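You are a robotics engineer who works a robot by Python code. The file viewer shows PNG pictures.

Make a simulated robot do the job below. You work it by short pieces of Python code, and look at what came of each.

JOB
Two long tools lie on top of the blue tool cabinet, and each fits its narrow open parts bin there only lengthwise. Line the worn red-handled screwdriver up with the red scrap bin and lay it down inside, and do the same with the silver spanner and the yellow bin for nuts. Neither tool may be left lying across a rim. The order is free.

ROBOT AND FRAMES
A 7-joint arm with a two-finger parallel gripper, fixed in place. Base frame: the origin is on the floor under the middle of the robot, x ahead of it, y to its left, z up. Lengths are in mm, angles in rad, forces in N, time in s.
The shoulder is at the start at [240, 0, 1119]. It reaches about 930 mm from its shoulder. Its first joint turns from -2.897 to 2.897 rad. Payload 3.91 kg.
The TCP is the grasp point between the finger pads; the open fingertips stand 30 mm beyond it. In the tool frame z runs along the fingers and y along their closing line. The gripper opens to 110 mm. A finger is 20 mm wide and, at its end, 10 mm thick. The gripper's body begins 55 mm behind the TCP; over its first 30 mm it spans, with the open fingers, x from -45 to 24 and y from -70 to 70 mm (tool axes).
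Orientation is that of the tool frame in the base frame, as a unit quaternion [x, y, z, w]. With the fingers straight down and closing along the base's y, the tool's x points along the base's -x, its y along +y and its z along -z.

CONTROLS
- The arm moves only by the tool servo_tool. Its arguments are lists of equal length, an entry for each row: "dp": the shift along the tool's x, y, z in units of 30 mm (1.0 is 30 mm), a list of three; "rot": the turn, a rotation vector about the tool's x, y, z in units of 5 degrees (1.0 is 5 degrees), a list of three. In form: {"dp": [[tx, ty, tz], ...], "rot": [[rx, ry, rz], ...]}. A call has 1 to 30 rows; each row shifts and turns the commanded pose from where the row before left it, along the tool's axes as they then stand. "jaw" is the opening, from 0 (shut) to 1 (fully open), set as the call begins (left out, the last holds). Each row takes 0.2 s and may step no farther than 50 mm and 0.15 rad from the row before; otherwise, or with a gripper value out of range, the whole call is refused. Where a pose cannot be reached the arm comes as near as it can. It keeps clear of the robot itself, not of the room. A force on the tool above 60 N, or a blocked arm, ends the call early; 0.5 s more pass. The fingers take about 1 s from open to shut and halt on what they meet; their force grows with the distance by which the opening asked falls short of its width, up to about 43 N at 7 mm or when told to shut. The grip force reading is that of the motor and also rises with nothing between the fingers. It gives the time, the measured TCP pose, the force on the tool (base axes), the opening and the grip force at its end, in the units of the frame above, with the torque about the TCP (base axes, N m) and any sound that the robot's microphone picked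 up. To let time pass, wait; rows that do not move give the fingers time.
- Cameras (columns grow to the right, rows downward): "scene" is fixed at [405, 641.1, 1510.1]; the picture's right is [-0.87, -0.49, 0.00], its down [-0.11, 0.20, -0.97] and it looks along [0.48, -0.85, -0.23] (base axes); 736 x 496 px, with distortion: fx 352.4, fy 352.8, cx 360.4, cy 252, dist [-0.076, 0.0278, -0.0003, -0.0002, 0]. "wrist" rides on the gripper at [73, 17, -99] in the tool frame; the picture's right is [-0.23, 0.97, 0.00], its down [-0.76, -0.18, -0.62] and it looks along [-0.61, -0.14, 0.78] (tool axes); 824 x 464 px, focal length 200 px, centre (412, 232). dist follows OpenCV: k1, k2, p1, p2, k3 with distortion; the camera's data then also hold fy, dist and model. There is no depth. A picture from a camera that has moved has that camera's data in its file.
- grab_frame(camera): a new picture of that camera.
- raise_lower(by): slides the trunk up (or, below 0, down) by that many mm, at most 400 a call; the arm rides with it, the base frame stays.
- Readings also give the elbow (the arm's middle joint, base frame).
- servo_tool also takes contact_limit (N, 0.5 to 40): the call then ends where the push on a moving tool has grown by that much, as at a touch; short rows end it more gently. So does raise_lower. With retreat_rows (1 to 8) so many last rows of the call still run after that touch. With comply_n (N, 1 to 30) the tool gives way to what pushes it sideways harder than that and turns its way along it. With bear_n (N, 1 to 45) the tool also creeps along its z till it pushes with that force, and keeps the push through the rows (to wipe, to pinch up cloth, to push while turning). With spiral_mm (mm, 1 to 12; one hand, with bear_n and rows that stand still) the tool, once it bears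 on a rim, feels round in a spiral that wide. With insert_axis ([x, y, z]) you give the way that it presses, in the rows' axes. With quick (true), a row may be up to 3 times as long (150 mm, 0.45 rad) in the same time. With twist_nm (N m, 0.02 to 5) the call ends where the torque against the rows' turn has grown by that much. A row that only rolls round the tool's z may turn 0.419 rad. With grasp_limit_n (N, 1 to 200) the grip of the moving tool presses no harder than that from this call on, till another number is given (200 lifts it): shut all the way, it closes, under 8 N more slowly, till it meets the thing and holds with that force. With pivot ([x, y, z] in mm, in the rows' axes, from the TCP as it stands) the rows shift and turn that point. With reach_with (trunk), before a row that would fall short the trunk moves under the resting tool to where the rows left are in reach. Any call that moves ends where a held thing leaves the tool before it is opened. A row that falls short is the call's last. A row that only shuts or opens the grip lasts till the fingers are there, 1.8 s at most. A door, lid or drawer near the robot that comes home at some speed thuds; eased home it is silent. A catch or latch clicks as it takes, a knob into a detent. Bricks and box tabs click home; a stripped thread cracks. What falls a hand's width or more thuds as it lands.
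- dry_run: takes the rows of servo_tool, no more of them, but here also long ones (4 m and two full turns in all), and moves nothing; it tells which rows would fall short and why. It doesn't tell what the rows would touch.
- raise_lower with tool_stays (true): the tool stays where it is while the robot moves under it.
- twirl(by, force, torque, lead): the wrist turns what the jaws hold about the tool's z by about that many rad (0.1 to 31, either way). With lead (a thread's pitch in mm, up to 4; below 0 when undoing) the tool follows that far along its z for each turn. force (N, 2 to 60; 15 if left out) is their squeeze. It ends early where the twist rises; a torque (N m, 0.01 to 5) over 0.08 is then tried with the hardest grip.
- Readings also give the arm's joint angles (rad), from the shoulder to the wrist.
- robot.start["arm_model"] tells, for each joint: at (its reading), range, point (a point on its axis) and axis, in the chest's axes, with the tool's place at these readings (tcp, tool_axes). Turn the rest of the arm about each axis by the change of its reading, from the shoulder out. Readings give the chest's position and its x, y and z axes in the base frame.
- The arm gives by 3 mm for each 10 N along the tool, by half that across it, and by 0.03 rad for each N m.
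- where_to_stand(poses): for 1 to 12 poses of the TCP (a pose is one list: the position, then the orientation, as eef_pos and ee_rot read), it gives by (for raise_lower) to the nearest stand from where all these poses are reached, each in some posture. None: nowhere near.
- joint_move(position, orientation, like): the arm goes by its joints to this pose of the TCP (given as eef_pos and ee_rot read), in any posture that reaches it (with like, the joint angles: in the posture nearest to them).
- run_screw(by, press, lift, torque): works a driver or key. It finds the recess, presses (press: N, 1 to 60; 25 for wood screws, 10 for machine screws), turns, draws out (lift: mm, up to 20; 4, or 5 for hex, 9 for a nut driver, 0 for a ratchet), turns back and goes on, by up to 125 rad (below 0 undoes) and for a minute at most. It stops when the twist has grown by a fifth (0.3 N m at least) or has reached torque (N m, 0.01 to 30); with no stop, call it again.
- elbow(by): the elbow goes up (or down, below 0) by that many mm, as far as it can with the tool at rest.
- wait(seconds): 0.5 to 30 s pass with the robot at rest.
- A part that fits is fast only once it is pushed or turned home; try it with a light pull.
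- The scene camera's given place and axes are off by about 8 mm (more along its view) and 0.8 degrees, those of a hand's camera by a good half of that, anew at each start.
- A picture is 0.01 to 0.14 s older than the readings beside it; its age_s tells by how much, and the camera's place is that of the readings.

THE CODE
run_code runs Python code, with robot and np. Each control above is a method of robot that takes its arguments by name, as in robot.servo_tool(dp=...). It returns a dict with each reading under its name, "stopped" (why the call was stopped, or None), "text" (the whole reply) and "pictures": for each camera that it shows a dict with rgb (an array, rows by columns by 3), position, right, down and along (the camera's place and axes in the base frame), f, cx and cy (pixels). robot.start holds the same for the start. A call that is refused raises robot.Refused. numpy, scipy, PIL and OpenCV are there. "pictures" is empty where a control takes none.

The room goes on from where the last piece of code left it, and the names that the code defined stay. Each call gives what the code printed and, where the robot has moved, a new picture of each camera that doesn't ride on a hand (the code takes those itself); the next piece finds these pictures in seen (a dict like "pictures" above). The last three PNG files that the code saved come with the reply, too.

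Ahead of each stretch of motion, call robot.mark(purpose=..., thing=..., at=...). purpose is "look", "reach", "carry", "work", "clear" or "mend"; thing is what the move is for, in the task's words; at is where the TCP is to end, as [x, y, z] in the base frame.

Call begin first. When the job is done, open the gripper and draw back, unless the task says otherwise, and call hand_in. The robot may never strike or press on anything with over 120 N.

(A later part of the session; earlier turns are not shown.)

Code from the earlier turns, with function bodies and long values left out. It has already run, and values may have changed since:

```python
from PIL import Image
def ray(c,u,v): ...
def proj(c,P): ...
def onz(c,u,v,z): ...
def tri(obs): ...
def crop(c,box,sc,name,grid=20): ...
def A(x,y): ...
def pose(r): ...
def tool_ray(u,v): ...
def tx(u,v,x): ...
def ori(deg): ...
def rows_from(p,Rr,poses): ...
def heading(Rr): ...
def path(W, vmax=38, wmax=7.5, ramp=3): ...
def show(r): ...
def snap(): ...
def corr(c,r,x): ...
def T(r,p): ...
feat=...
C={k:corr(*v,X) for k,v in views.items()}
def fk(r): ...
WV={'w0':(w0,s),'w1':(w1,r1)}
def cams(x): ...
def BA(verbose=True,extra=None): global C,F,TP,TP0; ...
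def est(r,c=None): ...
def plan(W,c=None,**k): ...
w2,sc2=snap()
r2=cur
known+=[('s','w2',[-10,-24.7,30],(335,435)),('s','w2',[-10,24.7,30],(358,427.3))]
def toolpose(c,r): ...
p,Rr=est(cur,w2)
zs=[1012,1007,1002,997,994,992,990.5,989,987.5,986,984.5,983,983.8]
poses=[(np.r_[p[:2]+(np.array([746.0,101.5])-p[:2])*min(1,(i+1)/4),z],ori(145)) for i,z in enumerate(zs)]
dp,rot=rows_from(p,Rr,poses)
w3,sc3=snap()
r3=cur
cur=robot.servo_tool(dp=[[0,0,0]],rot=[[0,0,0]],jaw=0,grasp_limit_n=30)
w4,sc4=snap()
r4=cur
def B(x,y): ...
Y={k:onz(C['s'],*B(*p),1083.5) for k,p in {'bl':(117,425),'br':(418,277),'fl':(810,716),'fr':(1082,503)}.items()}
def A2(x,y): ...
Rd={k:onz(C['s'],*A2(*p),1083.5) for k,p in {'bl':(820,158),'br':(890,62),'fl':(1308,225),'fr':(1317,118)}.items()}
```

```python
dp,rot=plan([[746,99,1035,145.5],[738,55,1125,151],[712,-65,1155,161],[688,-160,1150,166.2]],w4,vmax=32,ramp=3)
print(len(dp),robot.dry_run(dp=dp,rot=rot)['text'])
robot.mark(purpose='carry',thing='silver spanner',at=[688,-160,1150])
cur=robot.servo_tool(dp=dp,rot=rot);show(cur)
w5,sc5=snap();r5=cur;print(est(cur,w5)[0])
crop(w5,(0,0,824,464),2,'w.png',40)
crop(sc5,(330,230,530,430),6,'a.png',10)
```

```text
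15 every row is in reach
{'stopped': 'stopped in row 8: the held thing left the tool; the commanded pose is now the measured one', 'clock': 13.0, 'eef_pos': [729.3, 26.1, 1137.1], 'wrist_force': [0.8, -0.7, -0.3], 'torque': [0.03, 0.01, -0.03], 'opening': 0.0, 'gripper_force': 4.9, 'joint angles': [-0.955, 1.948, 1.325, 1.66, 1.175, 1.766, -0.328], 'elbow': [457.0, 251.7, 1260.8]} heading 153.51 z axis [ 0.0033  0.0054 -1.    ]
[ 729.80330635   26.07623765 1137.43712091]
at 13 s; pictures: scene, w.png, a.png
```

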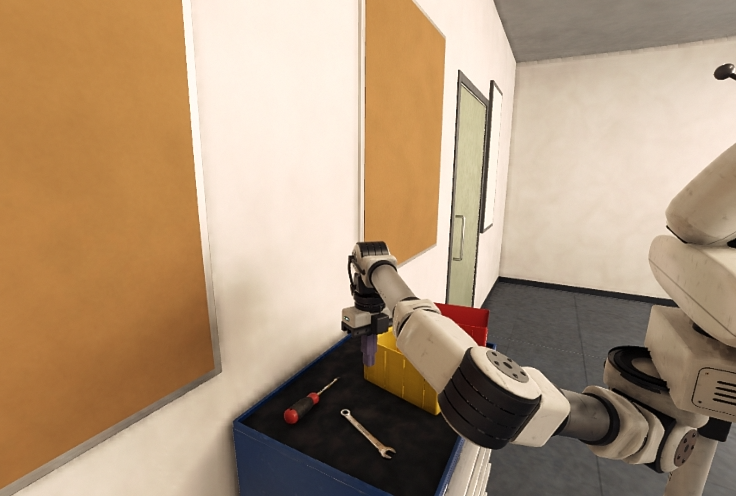

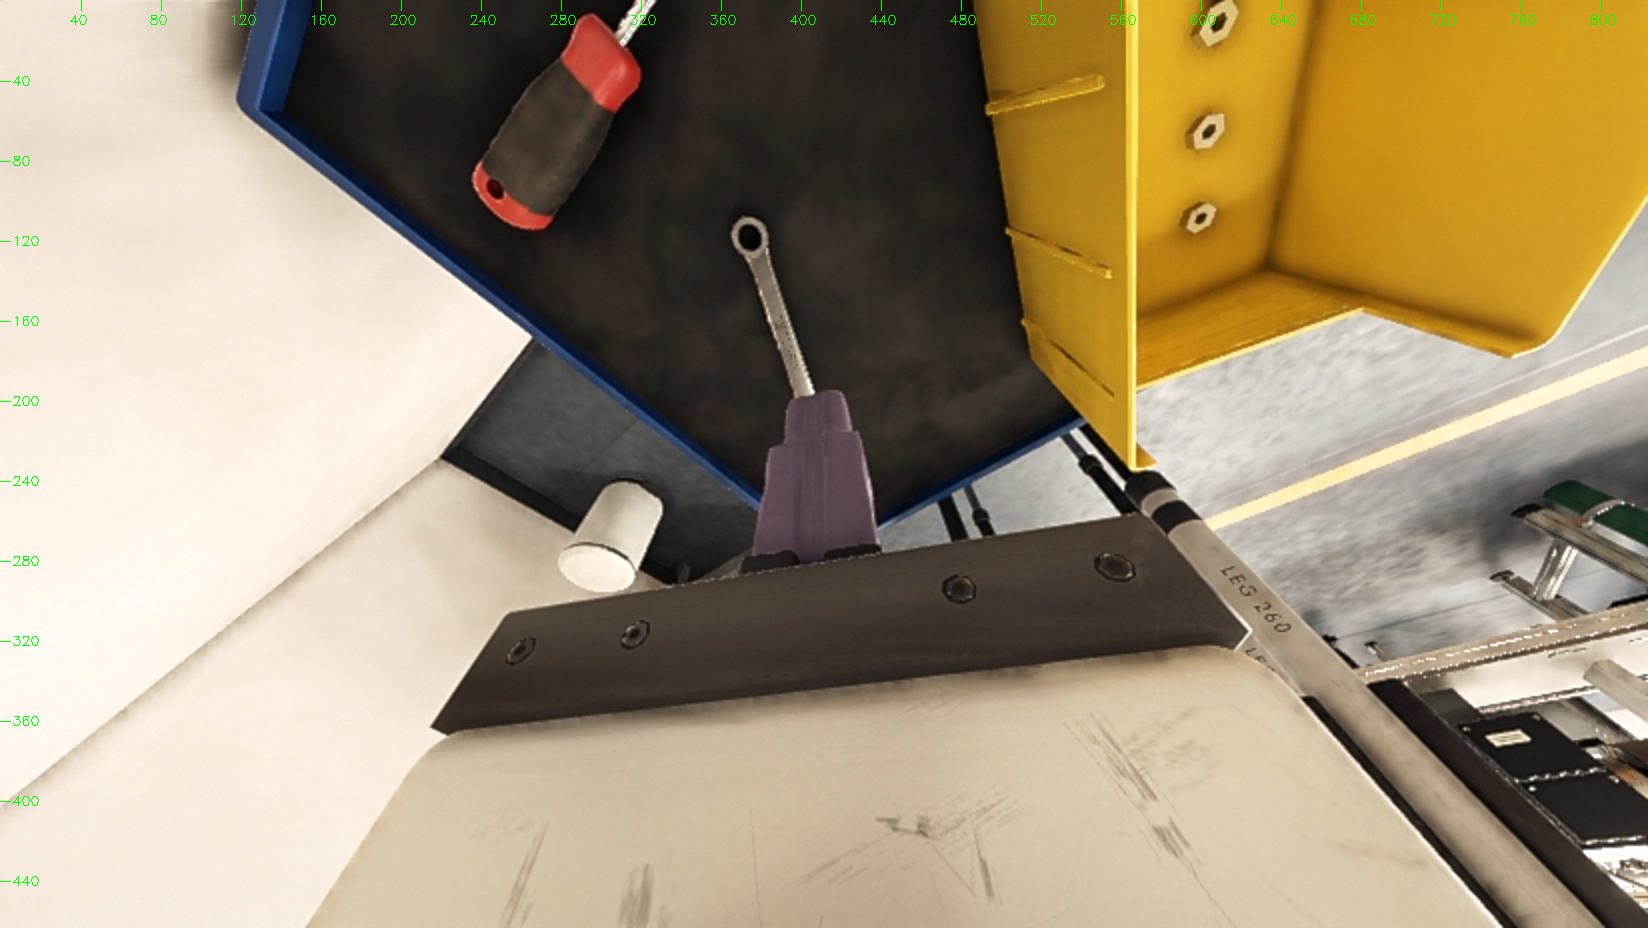

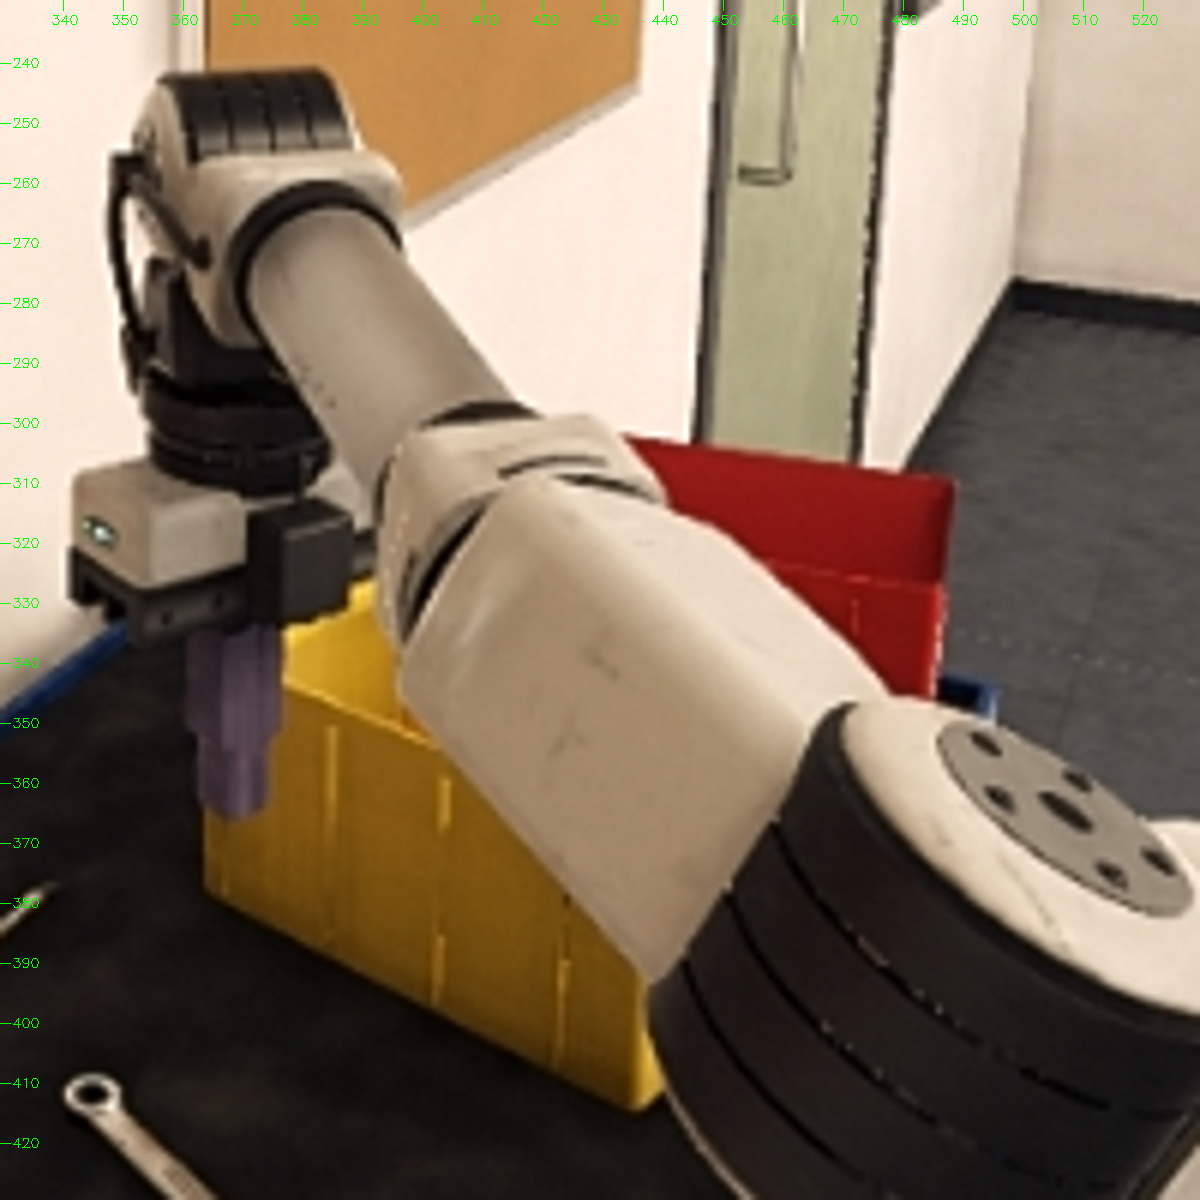

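```python
print(r5['text']);print(r4['text'])
box=(340,40,480,290)
a=[Image.fromarray(c['rgb']).crop(box).resize((140*4,250*4),Image.BICUBIC) for c in (w3,w4,w5)]
Image.fromarray(np.hstack([np.array(i) for i in a])).save('a.png')
def gam(c,g=.55): return dict(c,rgb=(255*(c['rgb']/255.)**g).astype(np.uint8))
crop(gam(w3),(350,170,470,250),12,'b.png',10)
crop(sc5,(320,390,420,475),12,'w.png',10)
for c,r in((w3,r3),(w4,r4)): print(r['eef_pos'],fk(r)[0].round(1),c['position'],est(r,c)[0].round(1))
```

```text
clock: 13.0
eef_pos: [729.3, 26.1, 1137.1]
ee_rot: [0.973, -0.229, 0.001, -0.003]
wrist_force: [0.8, -0.7, -0.3]
torque: [0.03, 0.01, -0.03]
opening: 0.0
gripper_force: 4.9
joint angles: [-0.955, 1.948, 1.325, 1.66, 1.175, 1.766, -0.328]
elbow: [457.0, 251.7, 1260.8]
joints allow a turn about the tool's z of: [3.316, -2.793]
trunk travel left (down, up): [-634.0, 48.0]
chest position: [139.9, -0.1, 1119.5]
chest axes: [[1.0, 0.0002, 0.0001], [-0.0002, 1.0, 0.0004], [-0.0001, -0.0004, 1.0]]
heard: thud
stopped in row 8: the held thing left the tool; the commanded pose is now the measured one
clock: 11.2
eef_pos: [745.8, 100.9, 991.2]
ee_rot: [0.954, -0.299, 0.001, 0.002]
wrist_force: [-0.1, -0.6, -0.2]
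mean force: [-0.01, 0.06, 0.19]
torque: [0.01, 0.0, -0.04]
opening: 12.4
gripper_force: 27.2
joint angles: [-1.072, 1.719, 1.503, 1.728, 1.412, 1.611, -0.058]
elbow: [439.3, 294.8, 1178.5]
joints allow a turn about the tool's z of: [2.967, -2.967]
trunk travel left (down, up): [-634.0, 48.0]
chest position: [140.0, 0.2, 1119.5]
chest axes: [[1.0, 0.0, 0.0], [0.0, 1.0, 0.0], [0.0, 0.0, 1.0]]
[747.6, 99.7, 990.5] [746.3 100.7 990.4] [ 796.5   45.  1088.7] [746.8 100.2 990.1]
[745.8, 100.9, 991.2] [745.8 100.9 991. ] [ 796.4   45.6 1090.5] [746.  100.8 991.1]
at 13 s; pictures: a.png, b.png, w.png
```

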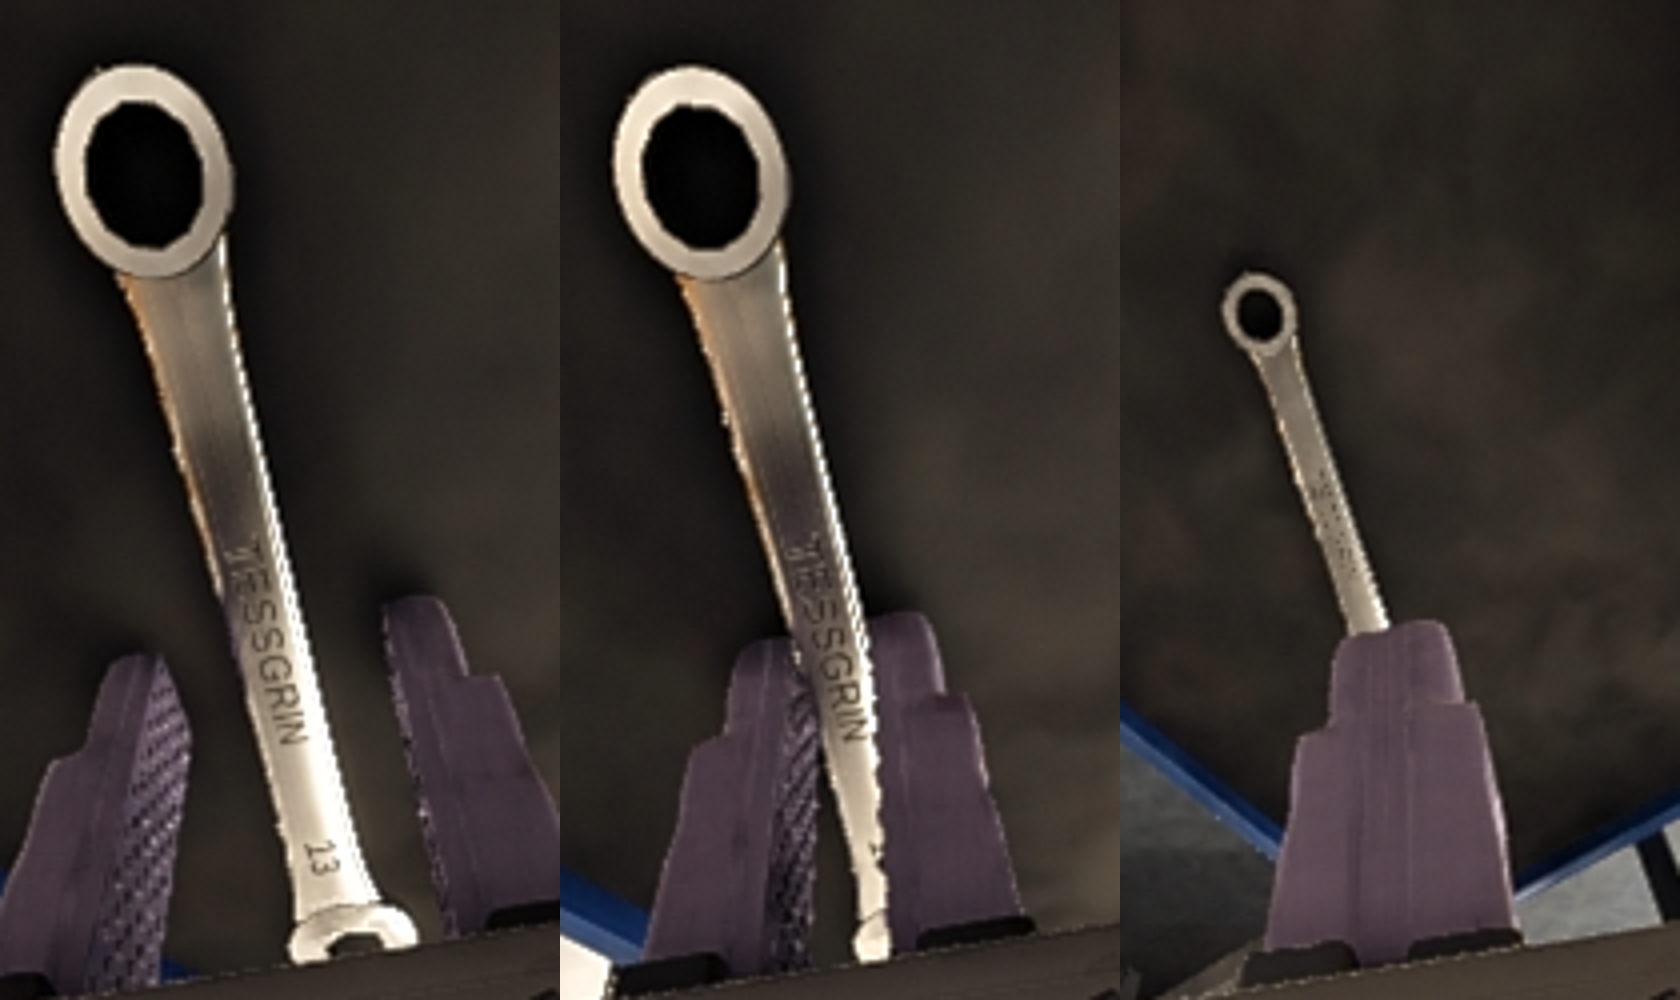

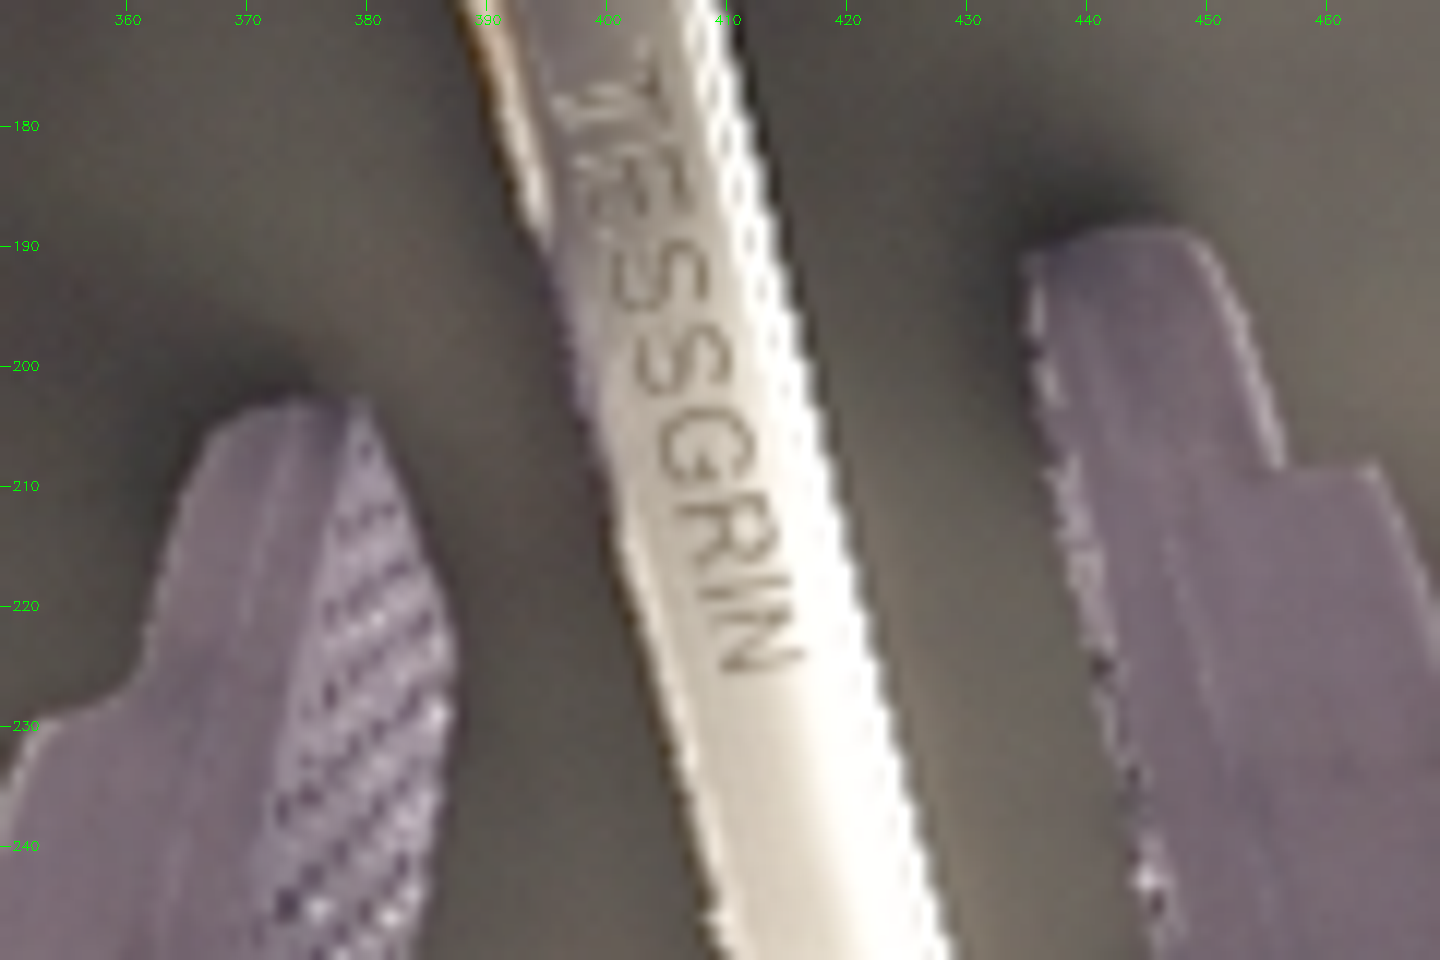

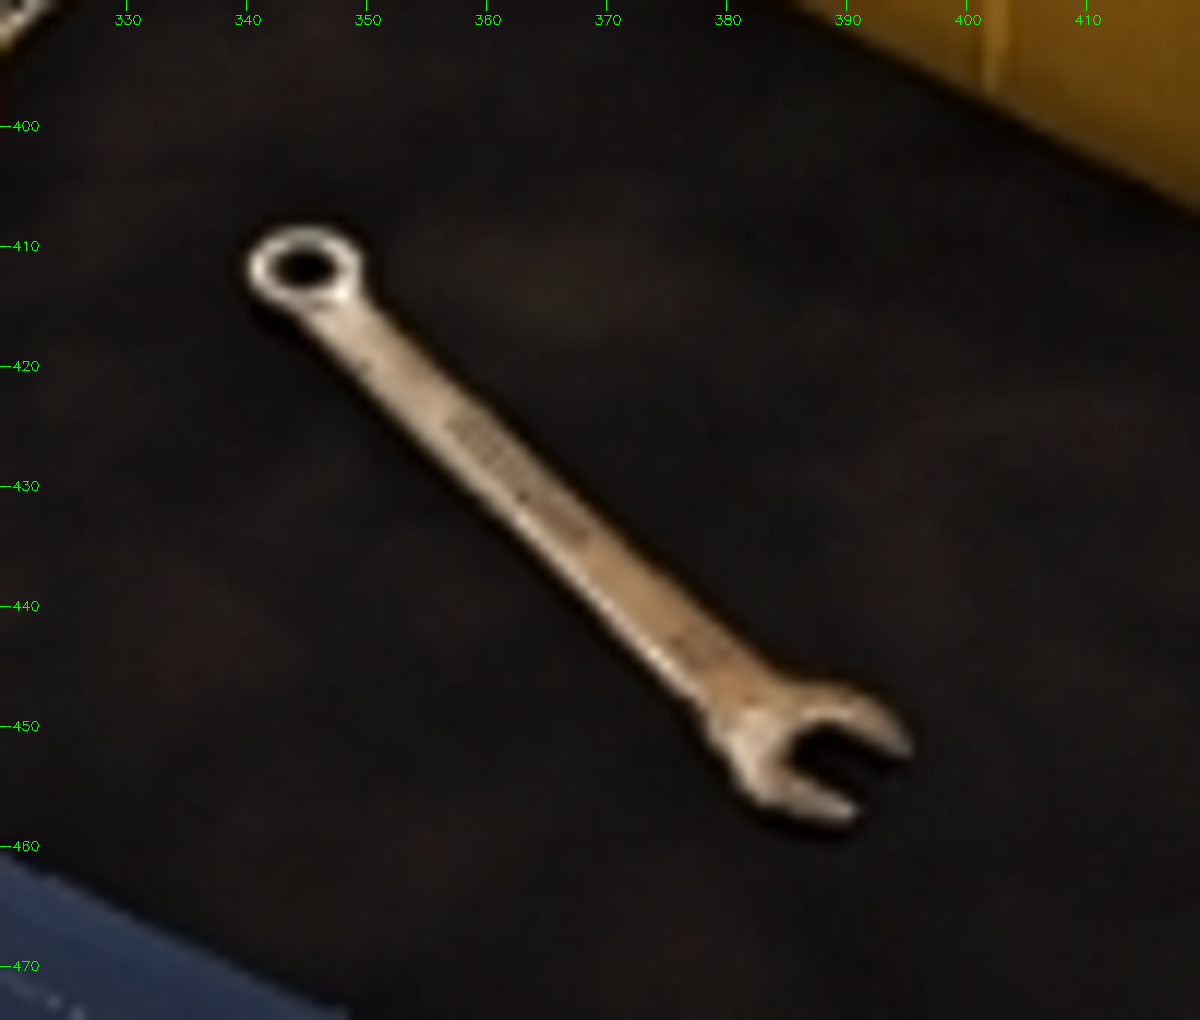

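```python
WV['w3']=(w3,r3);WV['w5']=(w5,r5)
feat['ring']['w3']=(375.4,83.2);feat['jawroot']['w3']=(427.5,272.3)
feat['ybfl']['w5']=(515,178.5);feat['ytfl']['w5']=(564.5,233.5);feat['hole']['w5']=(246,93.5);feat['cabBL']['w5']=(123,56)
feat['ring2']={'s':(344.8,411.7),'w5':(374,117.3)}
feat['ytfr']={'s':B(1080,503),'w5':(773,170)}
X=BA()
a=F['ring2'];b=onz(C['s'],385.5,451.2,964);u=(b-a)[:2];print(a,b,np.linalg.norm(u),np.degrees(np.arctan2(u[1],u[0])));u/=np.linalg.norm(u)
print('mid',a[:2]+u*75)
for uv in [(381,135),(391,165),(401,195)]: print(onz(C['w5'],*uv,964).round(1))
for uv in [(607,9),(603,65),(599.5,108)]: print('nut',onz(C['w5'],*uv,967).round(1))
print('floor corner',onz(C['w5'],634,134,961))
for uv in [(564,0),(565,120),(565,230),(778,165),(823,101)]: print('rim',onz(C['w5'],*uv,1083).round(1))
```

```text
known w0 [10, 55, 30] [-0.7 -0.4]
known w0 [10, -55, 30] [ 0.3 -0.4]
known w0 [-10, -55, 30] [1.  0.1]
known w0 [-10, 55, 30] [-0.5  1.3]
known w1 [10, 23.15, 30] [-1.3 -0.3]
known w1 [10, -23.15, 30] [ 0.  -0.7]
known w1 [-10, -23.15, 30] [1.5 0.6]
known s [-10, -28, 30] [ 0.7 -0.2]
known s [-10, 28, 30] [ 0.  -0.2]
known s [0, 65, 30] [ 0.5 -0. ]
known s [-10, -55, 30] [ 0.1 -0.4]
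known s [-10, -24.7, 30] [ 0.3 -0.9]
known s [-10, 24.7, 30] [-1.  -0.6]
ring [807.9  57.2 967.4] {'s': [0.3, 0.1], 'w1': [-0.1, -0.1], 'w2': [0.3, -0.1], 'w3': [-0.2, 0.1]}
jawroot [689.2 139.5 963.6] {'s': [0.1, 0.1], 'w1': [-0.2, -0.4], 'w2': [-0.3, 0.2], 'w3': [0.3, 0.0]}
ybfl [600.2 -65.3 958.9] {'s': [-0.5, 0.5], 'w0': [-0.2, 0.3], 'w1': [0.1, -0.1], 'w2': [-0.1, 0.1], 'w5': [0.2, 0.4]}
ytfl [ 599.   -62.4 1082.1] {'s': [-1.2, 0.5], 'w0': [0.1, -0.3], 'w1': [0.1, 0.2], 'w5': [0.1, -0.2]}
cabBL [981.6 188.  968.1] {'s': [0.0, -0.1], 'w0': [0.0, -0.1], 'w1': [0.2, 0.1], 'w5': [-0.2, -0.2]}
cabFR [ 531.3 -486.6  965.1] {'s': [-0.1, -0.1], 'w0': [0.0, -0.1]}
rbfl [ 547.2 -335.6  962.3] {'s': [-0.1, -0.1], 'w0': [0.0, -0.1]}
hole [881.9 113.6 989.1] {'s': [0.1, 0.5], 'w1': [0.1, -0.1], 'w2': [-0.2, -0.1], 'w5': [0.3, 0.2]}
ring2 [785.5  34.3 967.2] {'s': [0.3, 0.0], 'w5': [-0.1, -0.0]}
ytfr [ 562.7 -205.8 1082.4] {'s': [-0.1, 0.2], 'w5': [0.0, 0.0]}
[[ 5.4807 -8.5109 -2.1634 -0.0086 -0.0051 -0.0013]
 [ 1.5191  0.5629  2.8402 -0.0141  0.0049 -0.0046]
 [ 0.0593  0.0942 -0.6787 -0.0003  0.0003  0.0002]
 [-0.2606 -0.4267 -0.2172 -0.0009  0.0008  0.0004]
 [ 0.4757  0.2681  0.0714  0.0002 -0.0003 -0.0007]
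 [-0.1645  0.7819  0.2593  0.      0.      0.0004]
 [-0.2138 -0.4851  0.6054 -0.      0.     -0.0002]]
[785.51550241  34.27925588 967.18940744] [652.66264452  95.35851382 964.        ] 146.22092052946675 155.30933750395553
mid [717.37228251  65.60818152]
[766.4  42.2 964. ]
[731.   58.3 964. ]
[688.3  77.8 964. ]
nut [ 711.1 -191.7  967. ]
nut [ 668.6 -182.   967. ]
nut [ 627.6 -172.1  967. ]
floor corner [ 564.26307363 -203.98582582  961.        ]
rim [ 761.9 -102.6 1083. ]
rim [ 704.2  -88.6 1083. ]
rim [ 604.1  -63.6 1083. ]
rim [ 567.1 -207.1 1083. ]
rim [ 610.4 -219.4 1083. ]
at 13 s; pictures: none, as the robot has not moved
```

```python
dp,rot=plan([[718,60,1060,155.2],[716.3,65.2,1020,155.4],[716.3,65.2,994,155.4]],w5,vmax=30,ramp=3)
robot.mark(purpose='mend',thing='silver spanner',at=[716.3,65.2,988])
cur=robot.servo_tool(dp=dp,rot=rot,jaw=0.3);show(cur)
w6,sc6=snap();r6=cur;print(est(cur,w6)[0],est(cur,w6)[1].apply([0,0,1]))
crop(w6,(280,20,560,300),4,'w.png',10)
```

```text
{'stopped': None, 'clock': 15.4, 'eef_pos': [716.2, 64.8, 994.1], 'wrist_force': [0.2, 0.5, -0.4], 'torque': [0.0, 0.03, -0.02], 'opening': 33.0, 'gripper_force': 0.0, 'joint angles': [-1.079, 1.766, 1.511, 1.859, 1.367, 1.574, -0.356], 'elbow': [437.7, 292.6, 1189.8]} heading 155.4 z axis [-0.0035  0.0028 -1.    ]
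[716.36446201  64.40056151 994.04182327] [-0.00240103  0.00261115 -0.99999371]
at 15 s; pictures: scene, w.png
```

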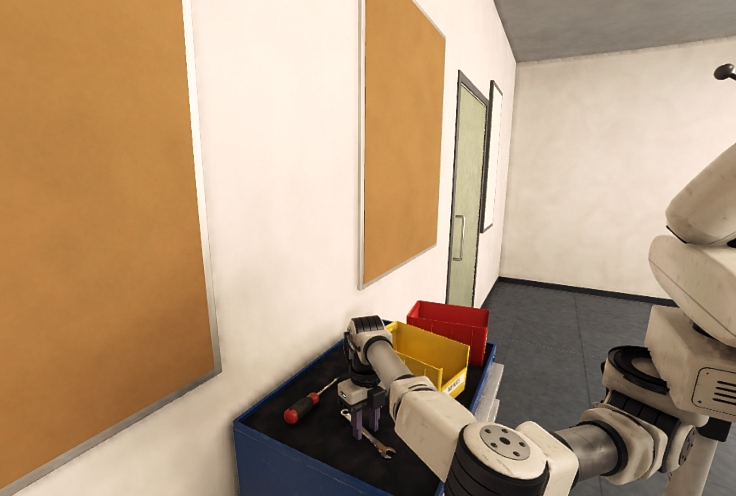

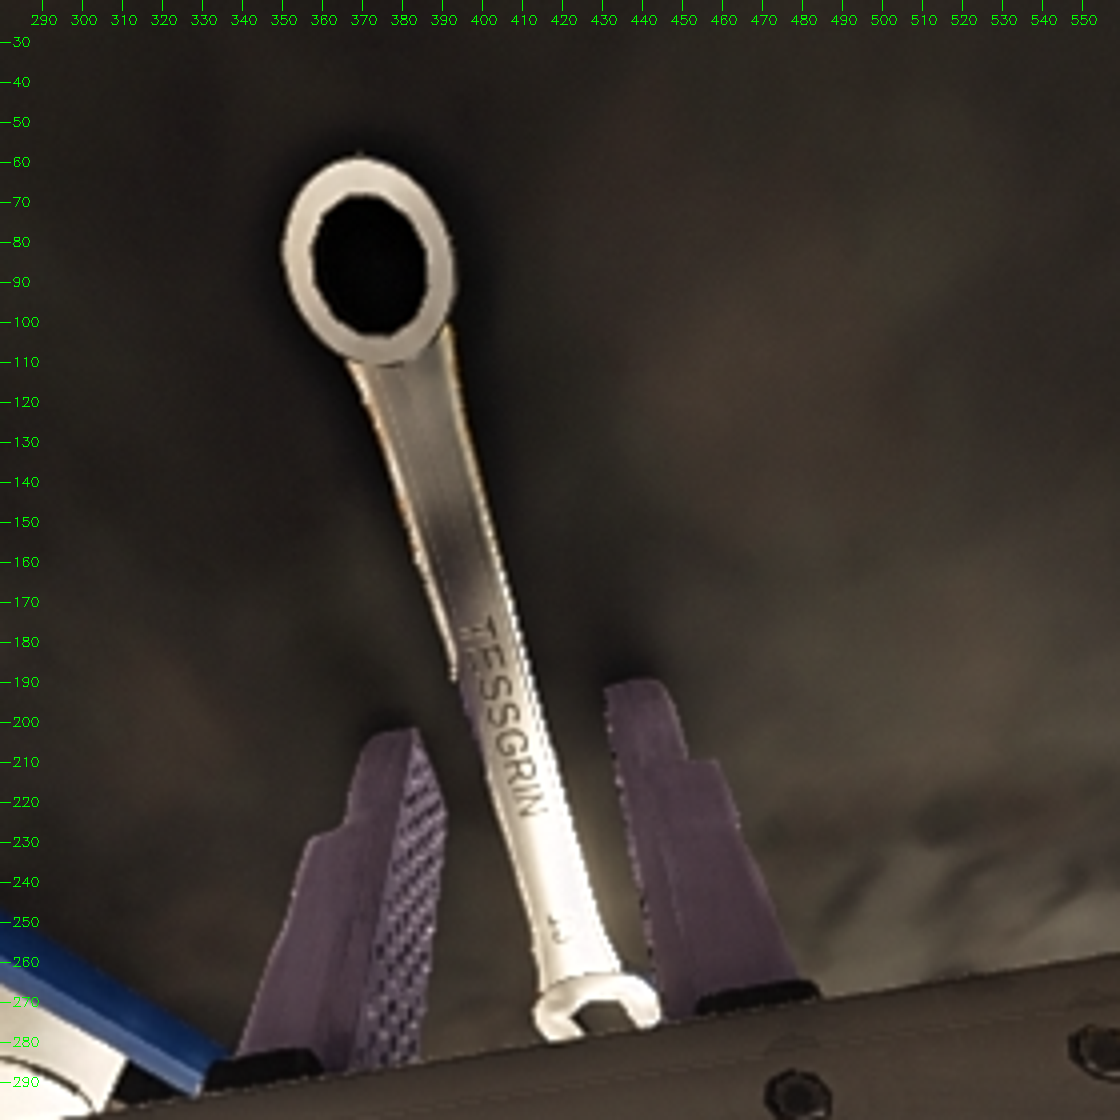

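```python
cur=robot.servo_tool(dp=[[0,0,0]]*6,rot=[[0,0,0]]*6,bear_n=2.5);show(cur);print(cur['text']);print(est(cur)[0])
w7,_=snap();r7=cur;print(est(cur,w7)[0])
```

```text
{'stopped': None, 'clock': 16.8, 'eef_pos': [715.8, 65.0, 990.5], 'wrist_force': [0.7, 0.7, 4.8], 'torque': [-0.09, 0.01, 0.0], 'opening': 32.8, 'gripper_force': 0.0, 'joint angles': [-1.08, 1.761, 1.517, 1.861, 1.374, 1.569, -0.356], 'elbow': [434.5, 295.3, 1188.6]} heading 155.29 z axis [-0.0015  0.0024 -1.    ]
clock: 16.8
eef_pos: [715.8, 65.0, 990.5]
ee_rot: [0.977, -0.214, -0.001, -0.001]
wrist_force: [0.7, 0.7, 4.8]
mean force: [0.14, 0.46, 0.85]
torque: [-0.09, 0.01, 0.0]
opening: 32.8
gripper_force: 0.0
joint angles: [-1.08, 1.761, 1.517, 1.861, 1.374, 1.569, -0.356]
elbow: [434.5, 295.3, 1188.6]
joints allow a turn about the tool's z of: [3.316, -2.793]
trunk travel left (down, up): [-634.0, 48.0]
chest position: [139.7, 0.2, 1119.6]
chest axes: [[1.0, 0.0, 0.0003], [0.0, 1.0, 0.0], [-0.0003, 0.0, 1.0]]
[715.95017092  65.10401377 990.34476952]
[715.82496855  64.69046647 990.62032452]
at 17 s; pictures: scene
```

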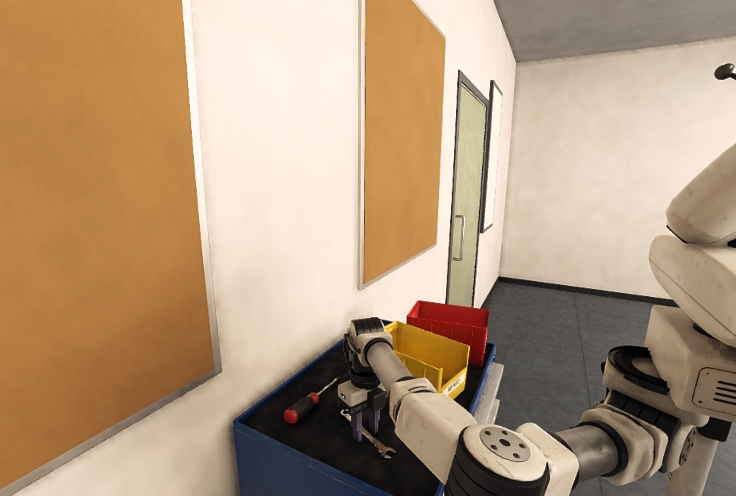

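```python
cur=robot.servo_tool(dp=[[0,0,0]],rot=[[0,0,0]],jaw=0,grasp_limit_n=12);show(cur);print(cur.get('mean force'))
w8,_=snap();r8=cur;print(est(cur,w8)[0])
def side(cs,box=(340,40,480,290),k=4,name='a.png'):
    a=[Image.fromarray(c['rgb']).crop(box).resize(((box[2]-box[0])*k,(box[3]-box[1])*k),Image.BICUBIC) for c in cs]
    Image.fromarray(np.hstack([np.array(i) for i in a])).save(name)
side([w7,w8,w4])
```

```text
{'stopped': None, 'clock': 18.8, 'eef_pos': [715.3, 64.6, 990.5], 'wrist_force': [-0.3, 0.3, 4.9], 'torque': [0.03, 0.07, -0.01], 'opening': 13.1, 'gripper_force': 12.4, 'joint angles': [-1.082, 1.761, 1.517, 1.864, 1.374, 1.567, -0.358], 'elbow': [435.4, 294.1, 1190.6]} heading 155.29 z axis [ 0.  0. -1.]
[0.13, 0.25, 4.79]
[715.60766152  65.0302243  990.1773065 ]
at 19 s; pictures: scene, a.png
```

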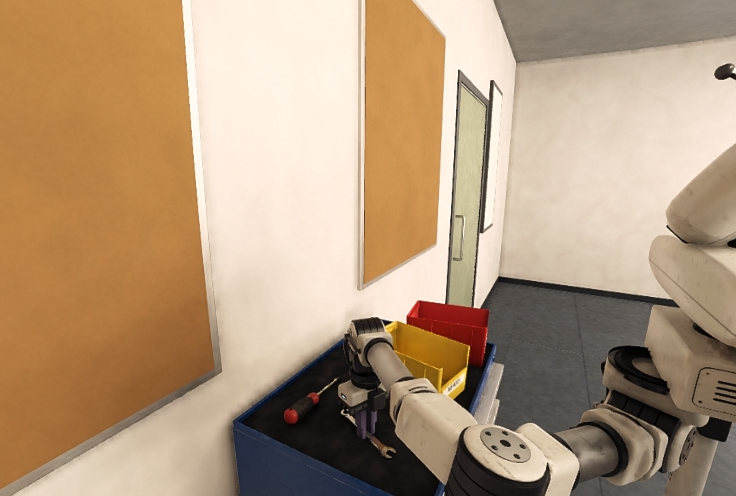

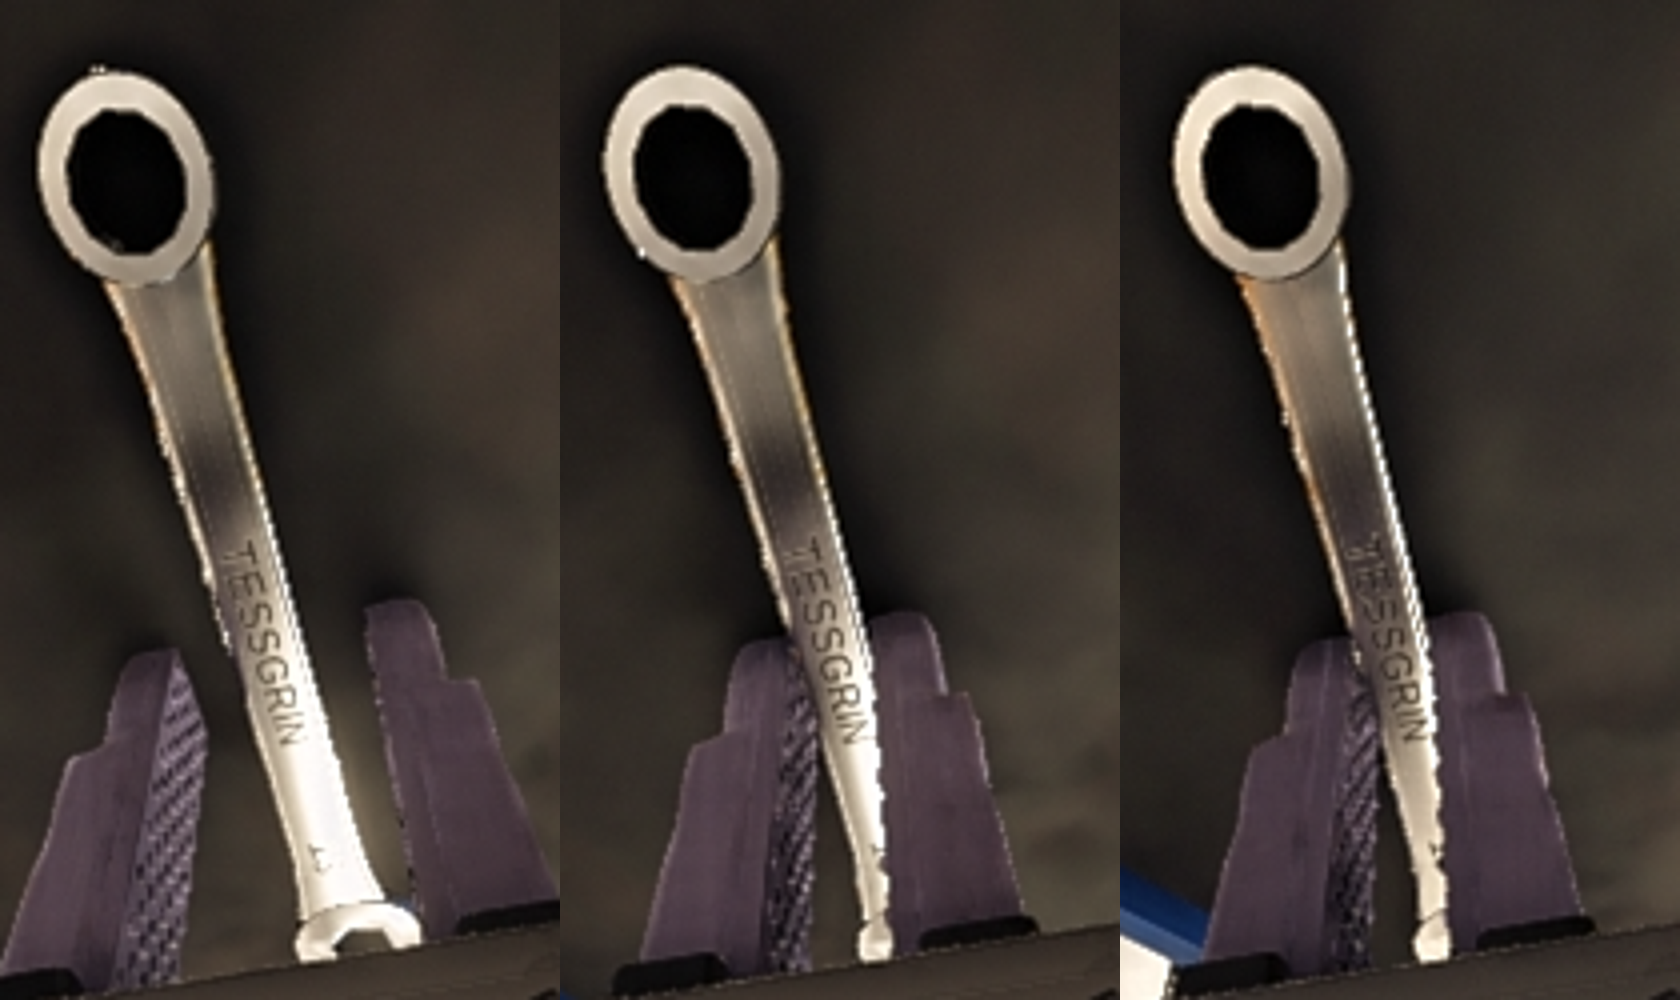

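```python
robot.mark(purpose='mend',thing='silver spanner',at=[716,65,1002])
cur=robot.servo_tool(dp=[[0,0,-d/30] for d in (2,3,4,3,1.5)],rot=[[0,0,0]]*5);show(cur)
w9,_=snap()
cur=robot.wait(seconds=2);show(cur);print(cur['text'])
w10,sc10=snap();r10=cur
side([w8,w9,w10])
```

```text
{'stopped': None, 'clock': 20.1, 'eef_pos': [716.9, 64.5, 1001.1], 'wrist_force': [-0.4, 0.2, 0.1], 'torque': [-0.04, 0.01, -0.01], 'opening': 13.0, 'gripper_force': 11.5, 'joint angles': [-1.084, 1.777, 1.496, 1.857, 1.353, 1.583, -0.351], 'elbow': [436.8, 293.8, 1194.0]} heading 155.29 z axis [ 0.  0. -1.]
{'stopped': None, 'clock': 22.1, 'eef_pos': [716.9, 64.6, 1001.0], 'wrist_force': [0.1, -0.6, 0.1], 'torque': [0.02, -0.06, -0.02], 'opening': 13.0, 'gripper_force': 11.8, 'joint angles': [-1.084, 1.777, 1.497, 1.857, 1.353, 1.583, -0.353], 'elbow': [436.8, 293.8, 1194.0]} heading 155.29 z axis [ 0.  0. -1.]
clock: 22.1
eef_pos: [716.9, 64.6, 1001.0]
ee_rot: [0.977, -0.214, 0.0, 0.0]
wrist_force: [0.1, -0.6, 0.1]
mean force: [-0.13, -0.1, -0.82]
torque: [0.02, -0.06, -0.02]
opening: 13.0
gripper_force: 11.8
joint angles: [-1.084, 1.777, 1.497, 1.857, 1.353, 1.583, -0.353]
elbow: [436.8, 293.8, 1194.0]
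trunk travel left (down, up): [-634.0, 48.0]
chest position: [140.0, 0.2, 1119.5]
chest axes: [[1.0, 0.0, -0.0001], [0.0, 1.0, 0.0], [0.0001, 0.0, 1.0]]
at 22 s; pictures: scene, a.png
```

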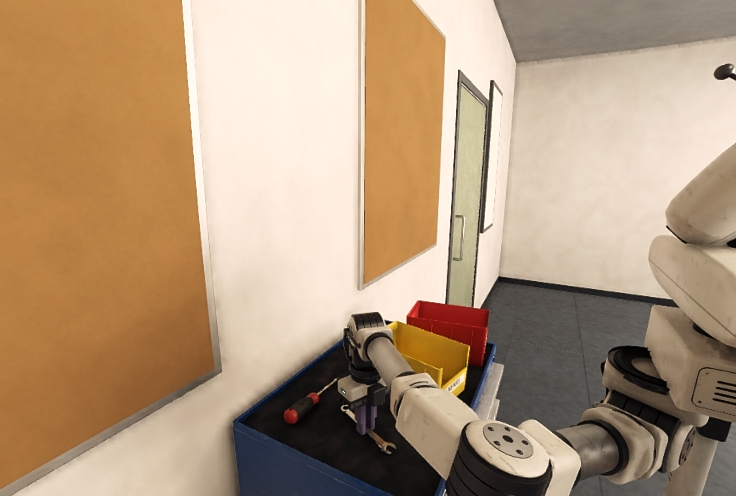

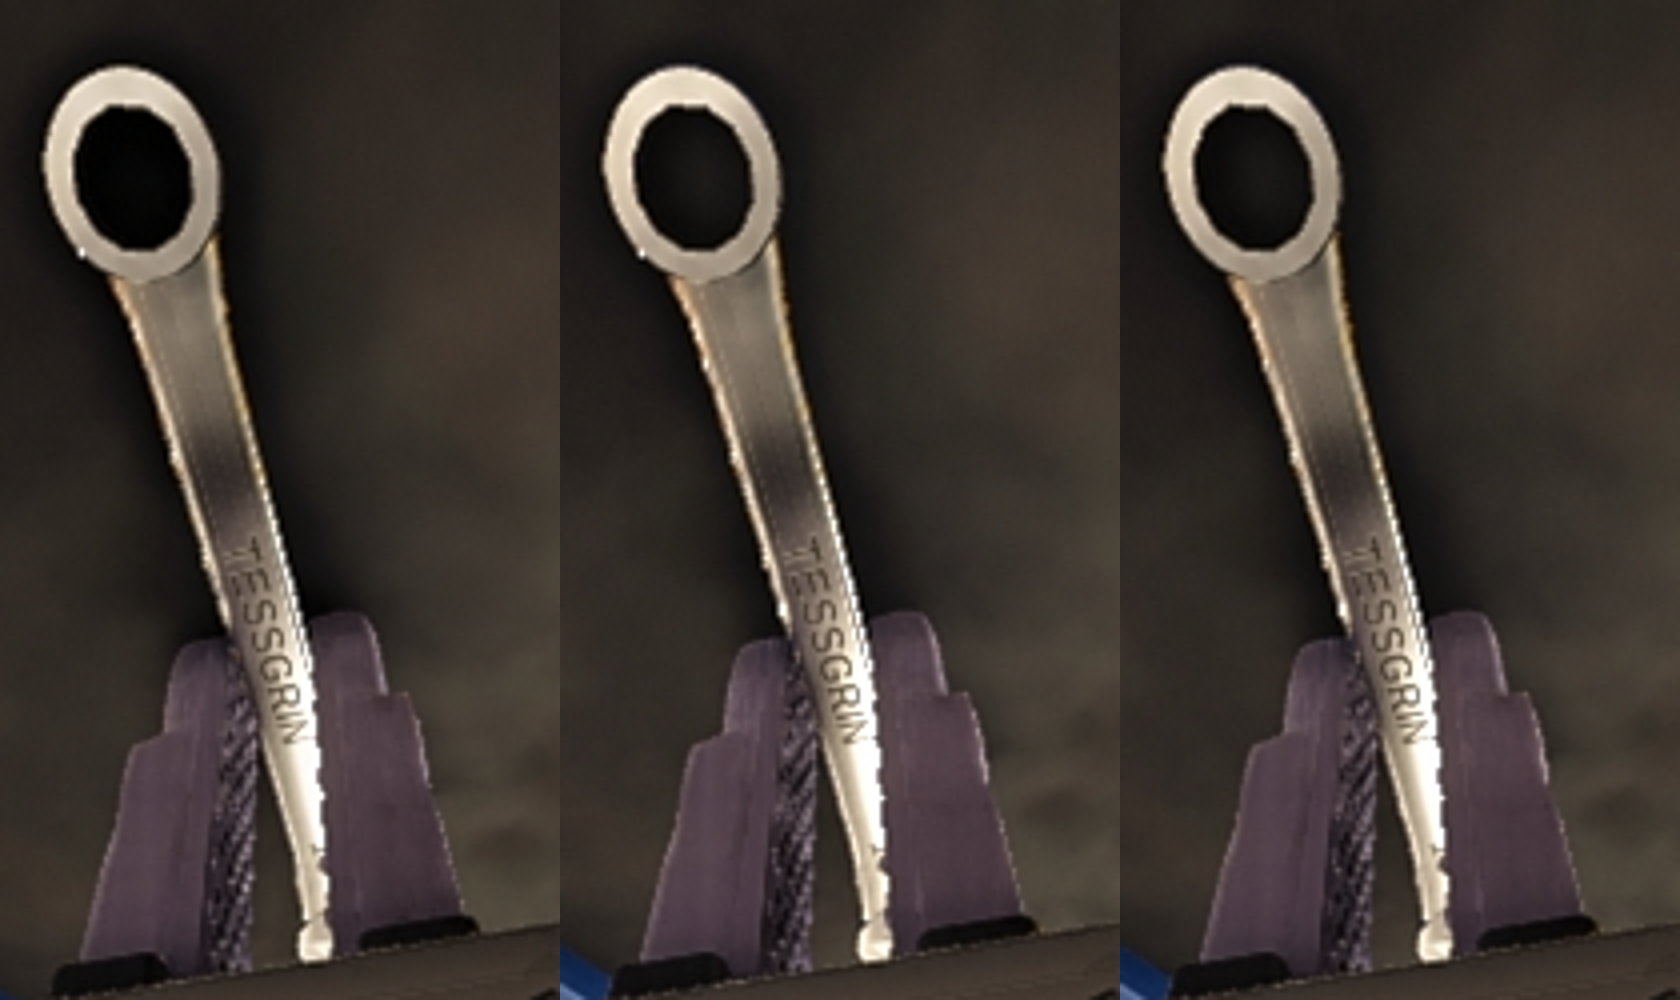

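```python
dp,rot=plan([[716,60,1060,156.5],[712,25,1125,159],[703,-65,1146,163.5],[694,-157,1140,166.1]],w10,vmax=22,ramp=4)
print(len(dp),robot.dry_run(dp=dp,rot=rot)['text'])
robot.mark(purpose='carry',thing='silver spanner',at=[694,-157,1140])
cur=robot.servo_tool(dp=dp,rot=rot);show(cur)
w11,sc11=snap();r11=cur;print(est(cur,w11)[0])
crop(w11,(0,0,824,464),2,'w.png',40)
crop(sc11,(330,230,530,430),6,'a.png',10)
```

```text
19 every row is in reach
{'stopped': None, 'clock': 26.4, 'eef_pos': [693.7, -158.2, 1140.2], 'wrist_force': [-0.5, -0.6, -1.8], 'torque': [0.04, 0.01, 0.01], 'opening': 13.0, 'gripper_force': 11.8, 'joint angles': [-0.602, 2.009, 1.36, 1.688, 1.105, 1.712, -0.918], 'elbow': [522.9, 154.8, 1278.8]} heading 165.86 z axis [ 0.  0. -1.]
[ 693.98552216 -158.15988218 1139.90097252]
at 26 s; pictures: scene, w.png, a.png
```

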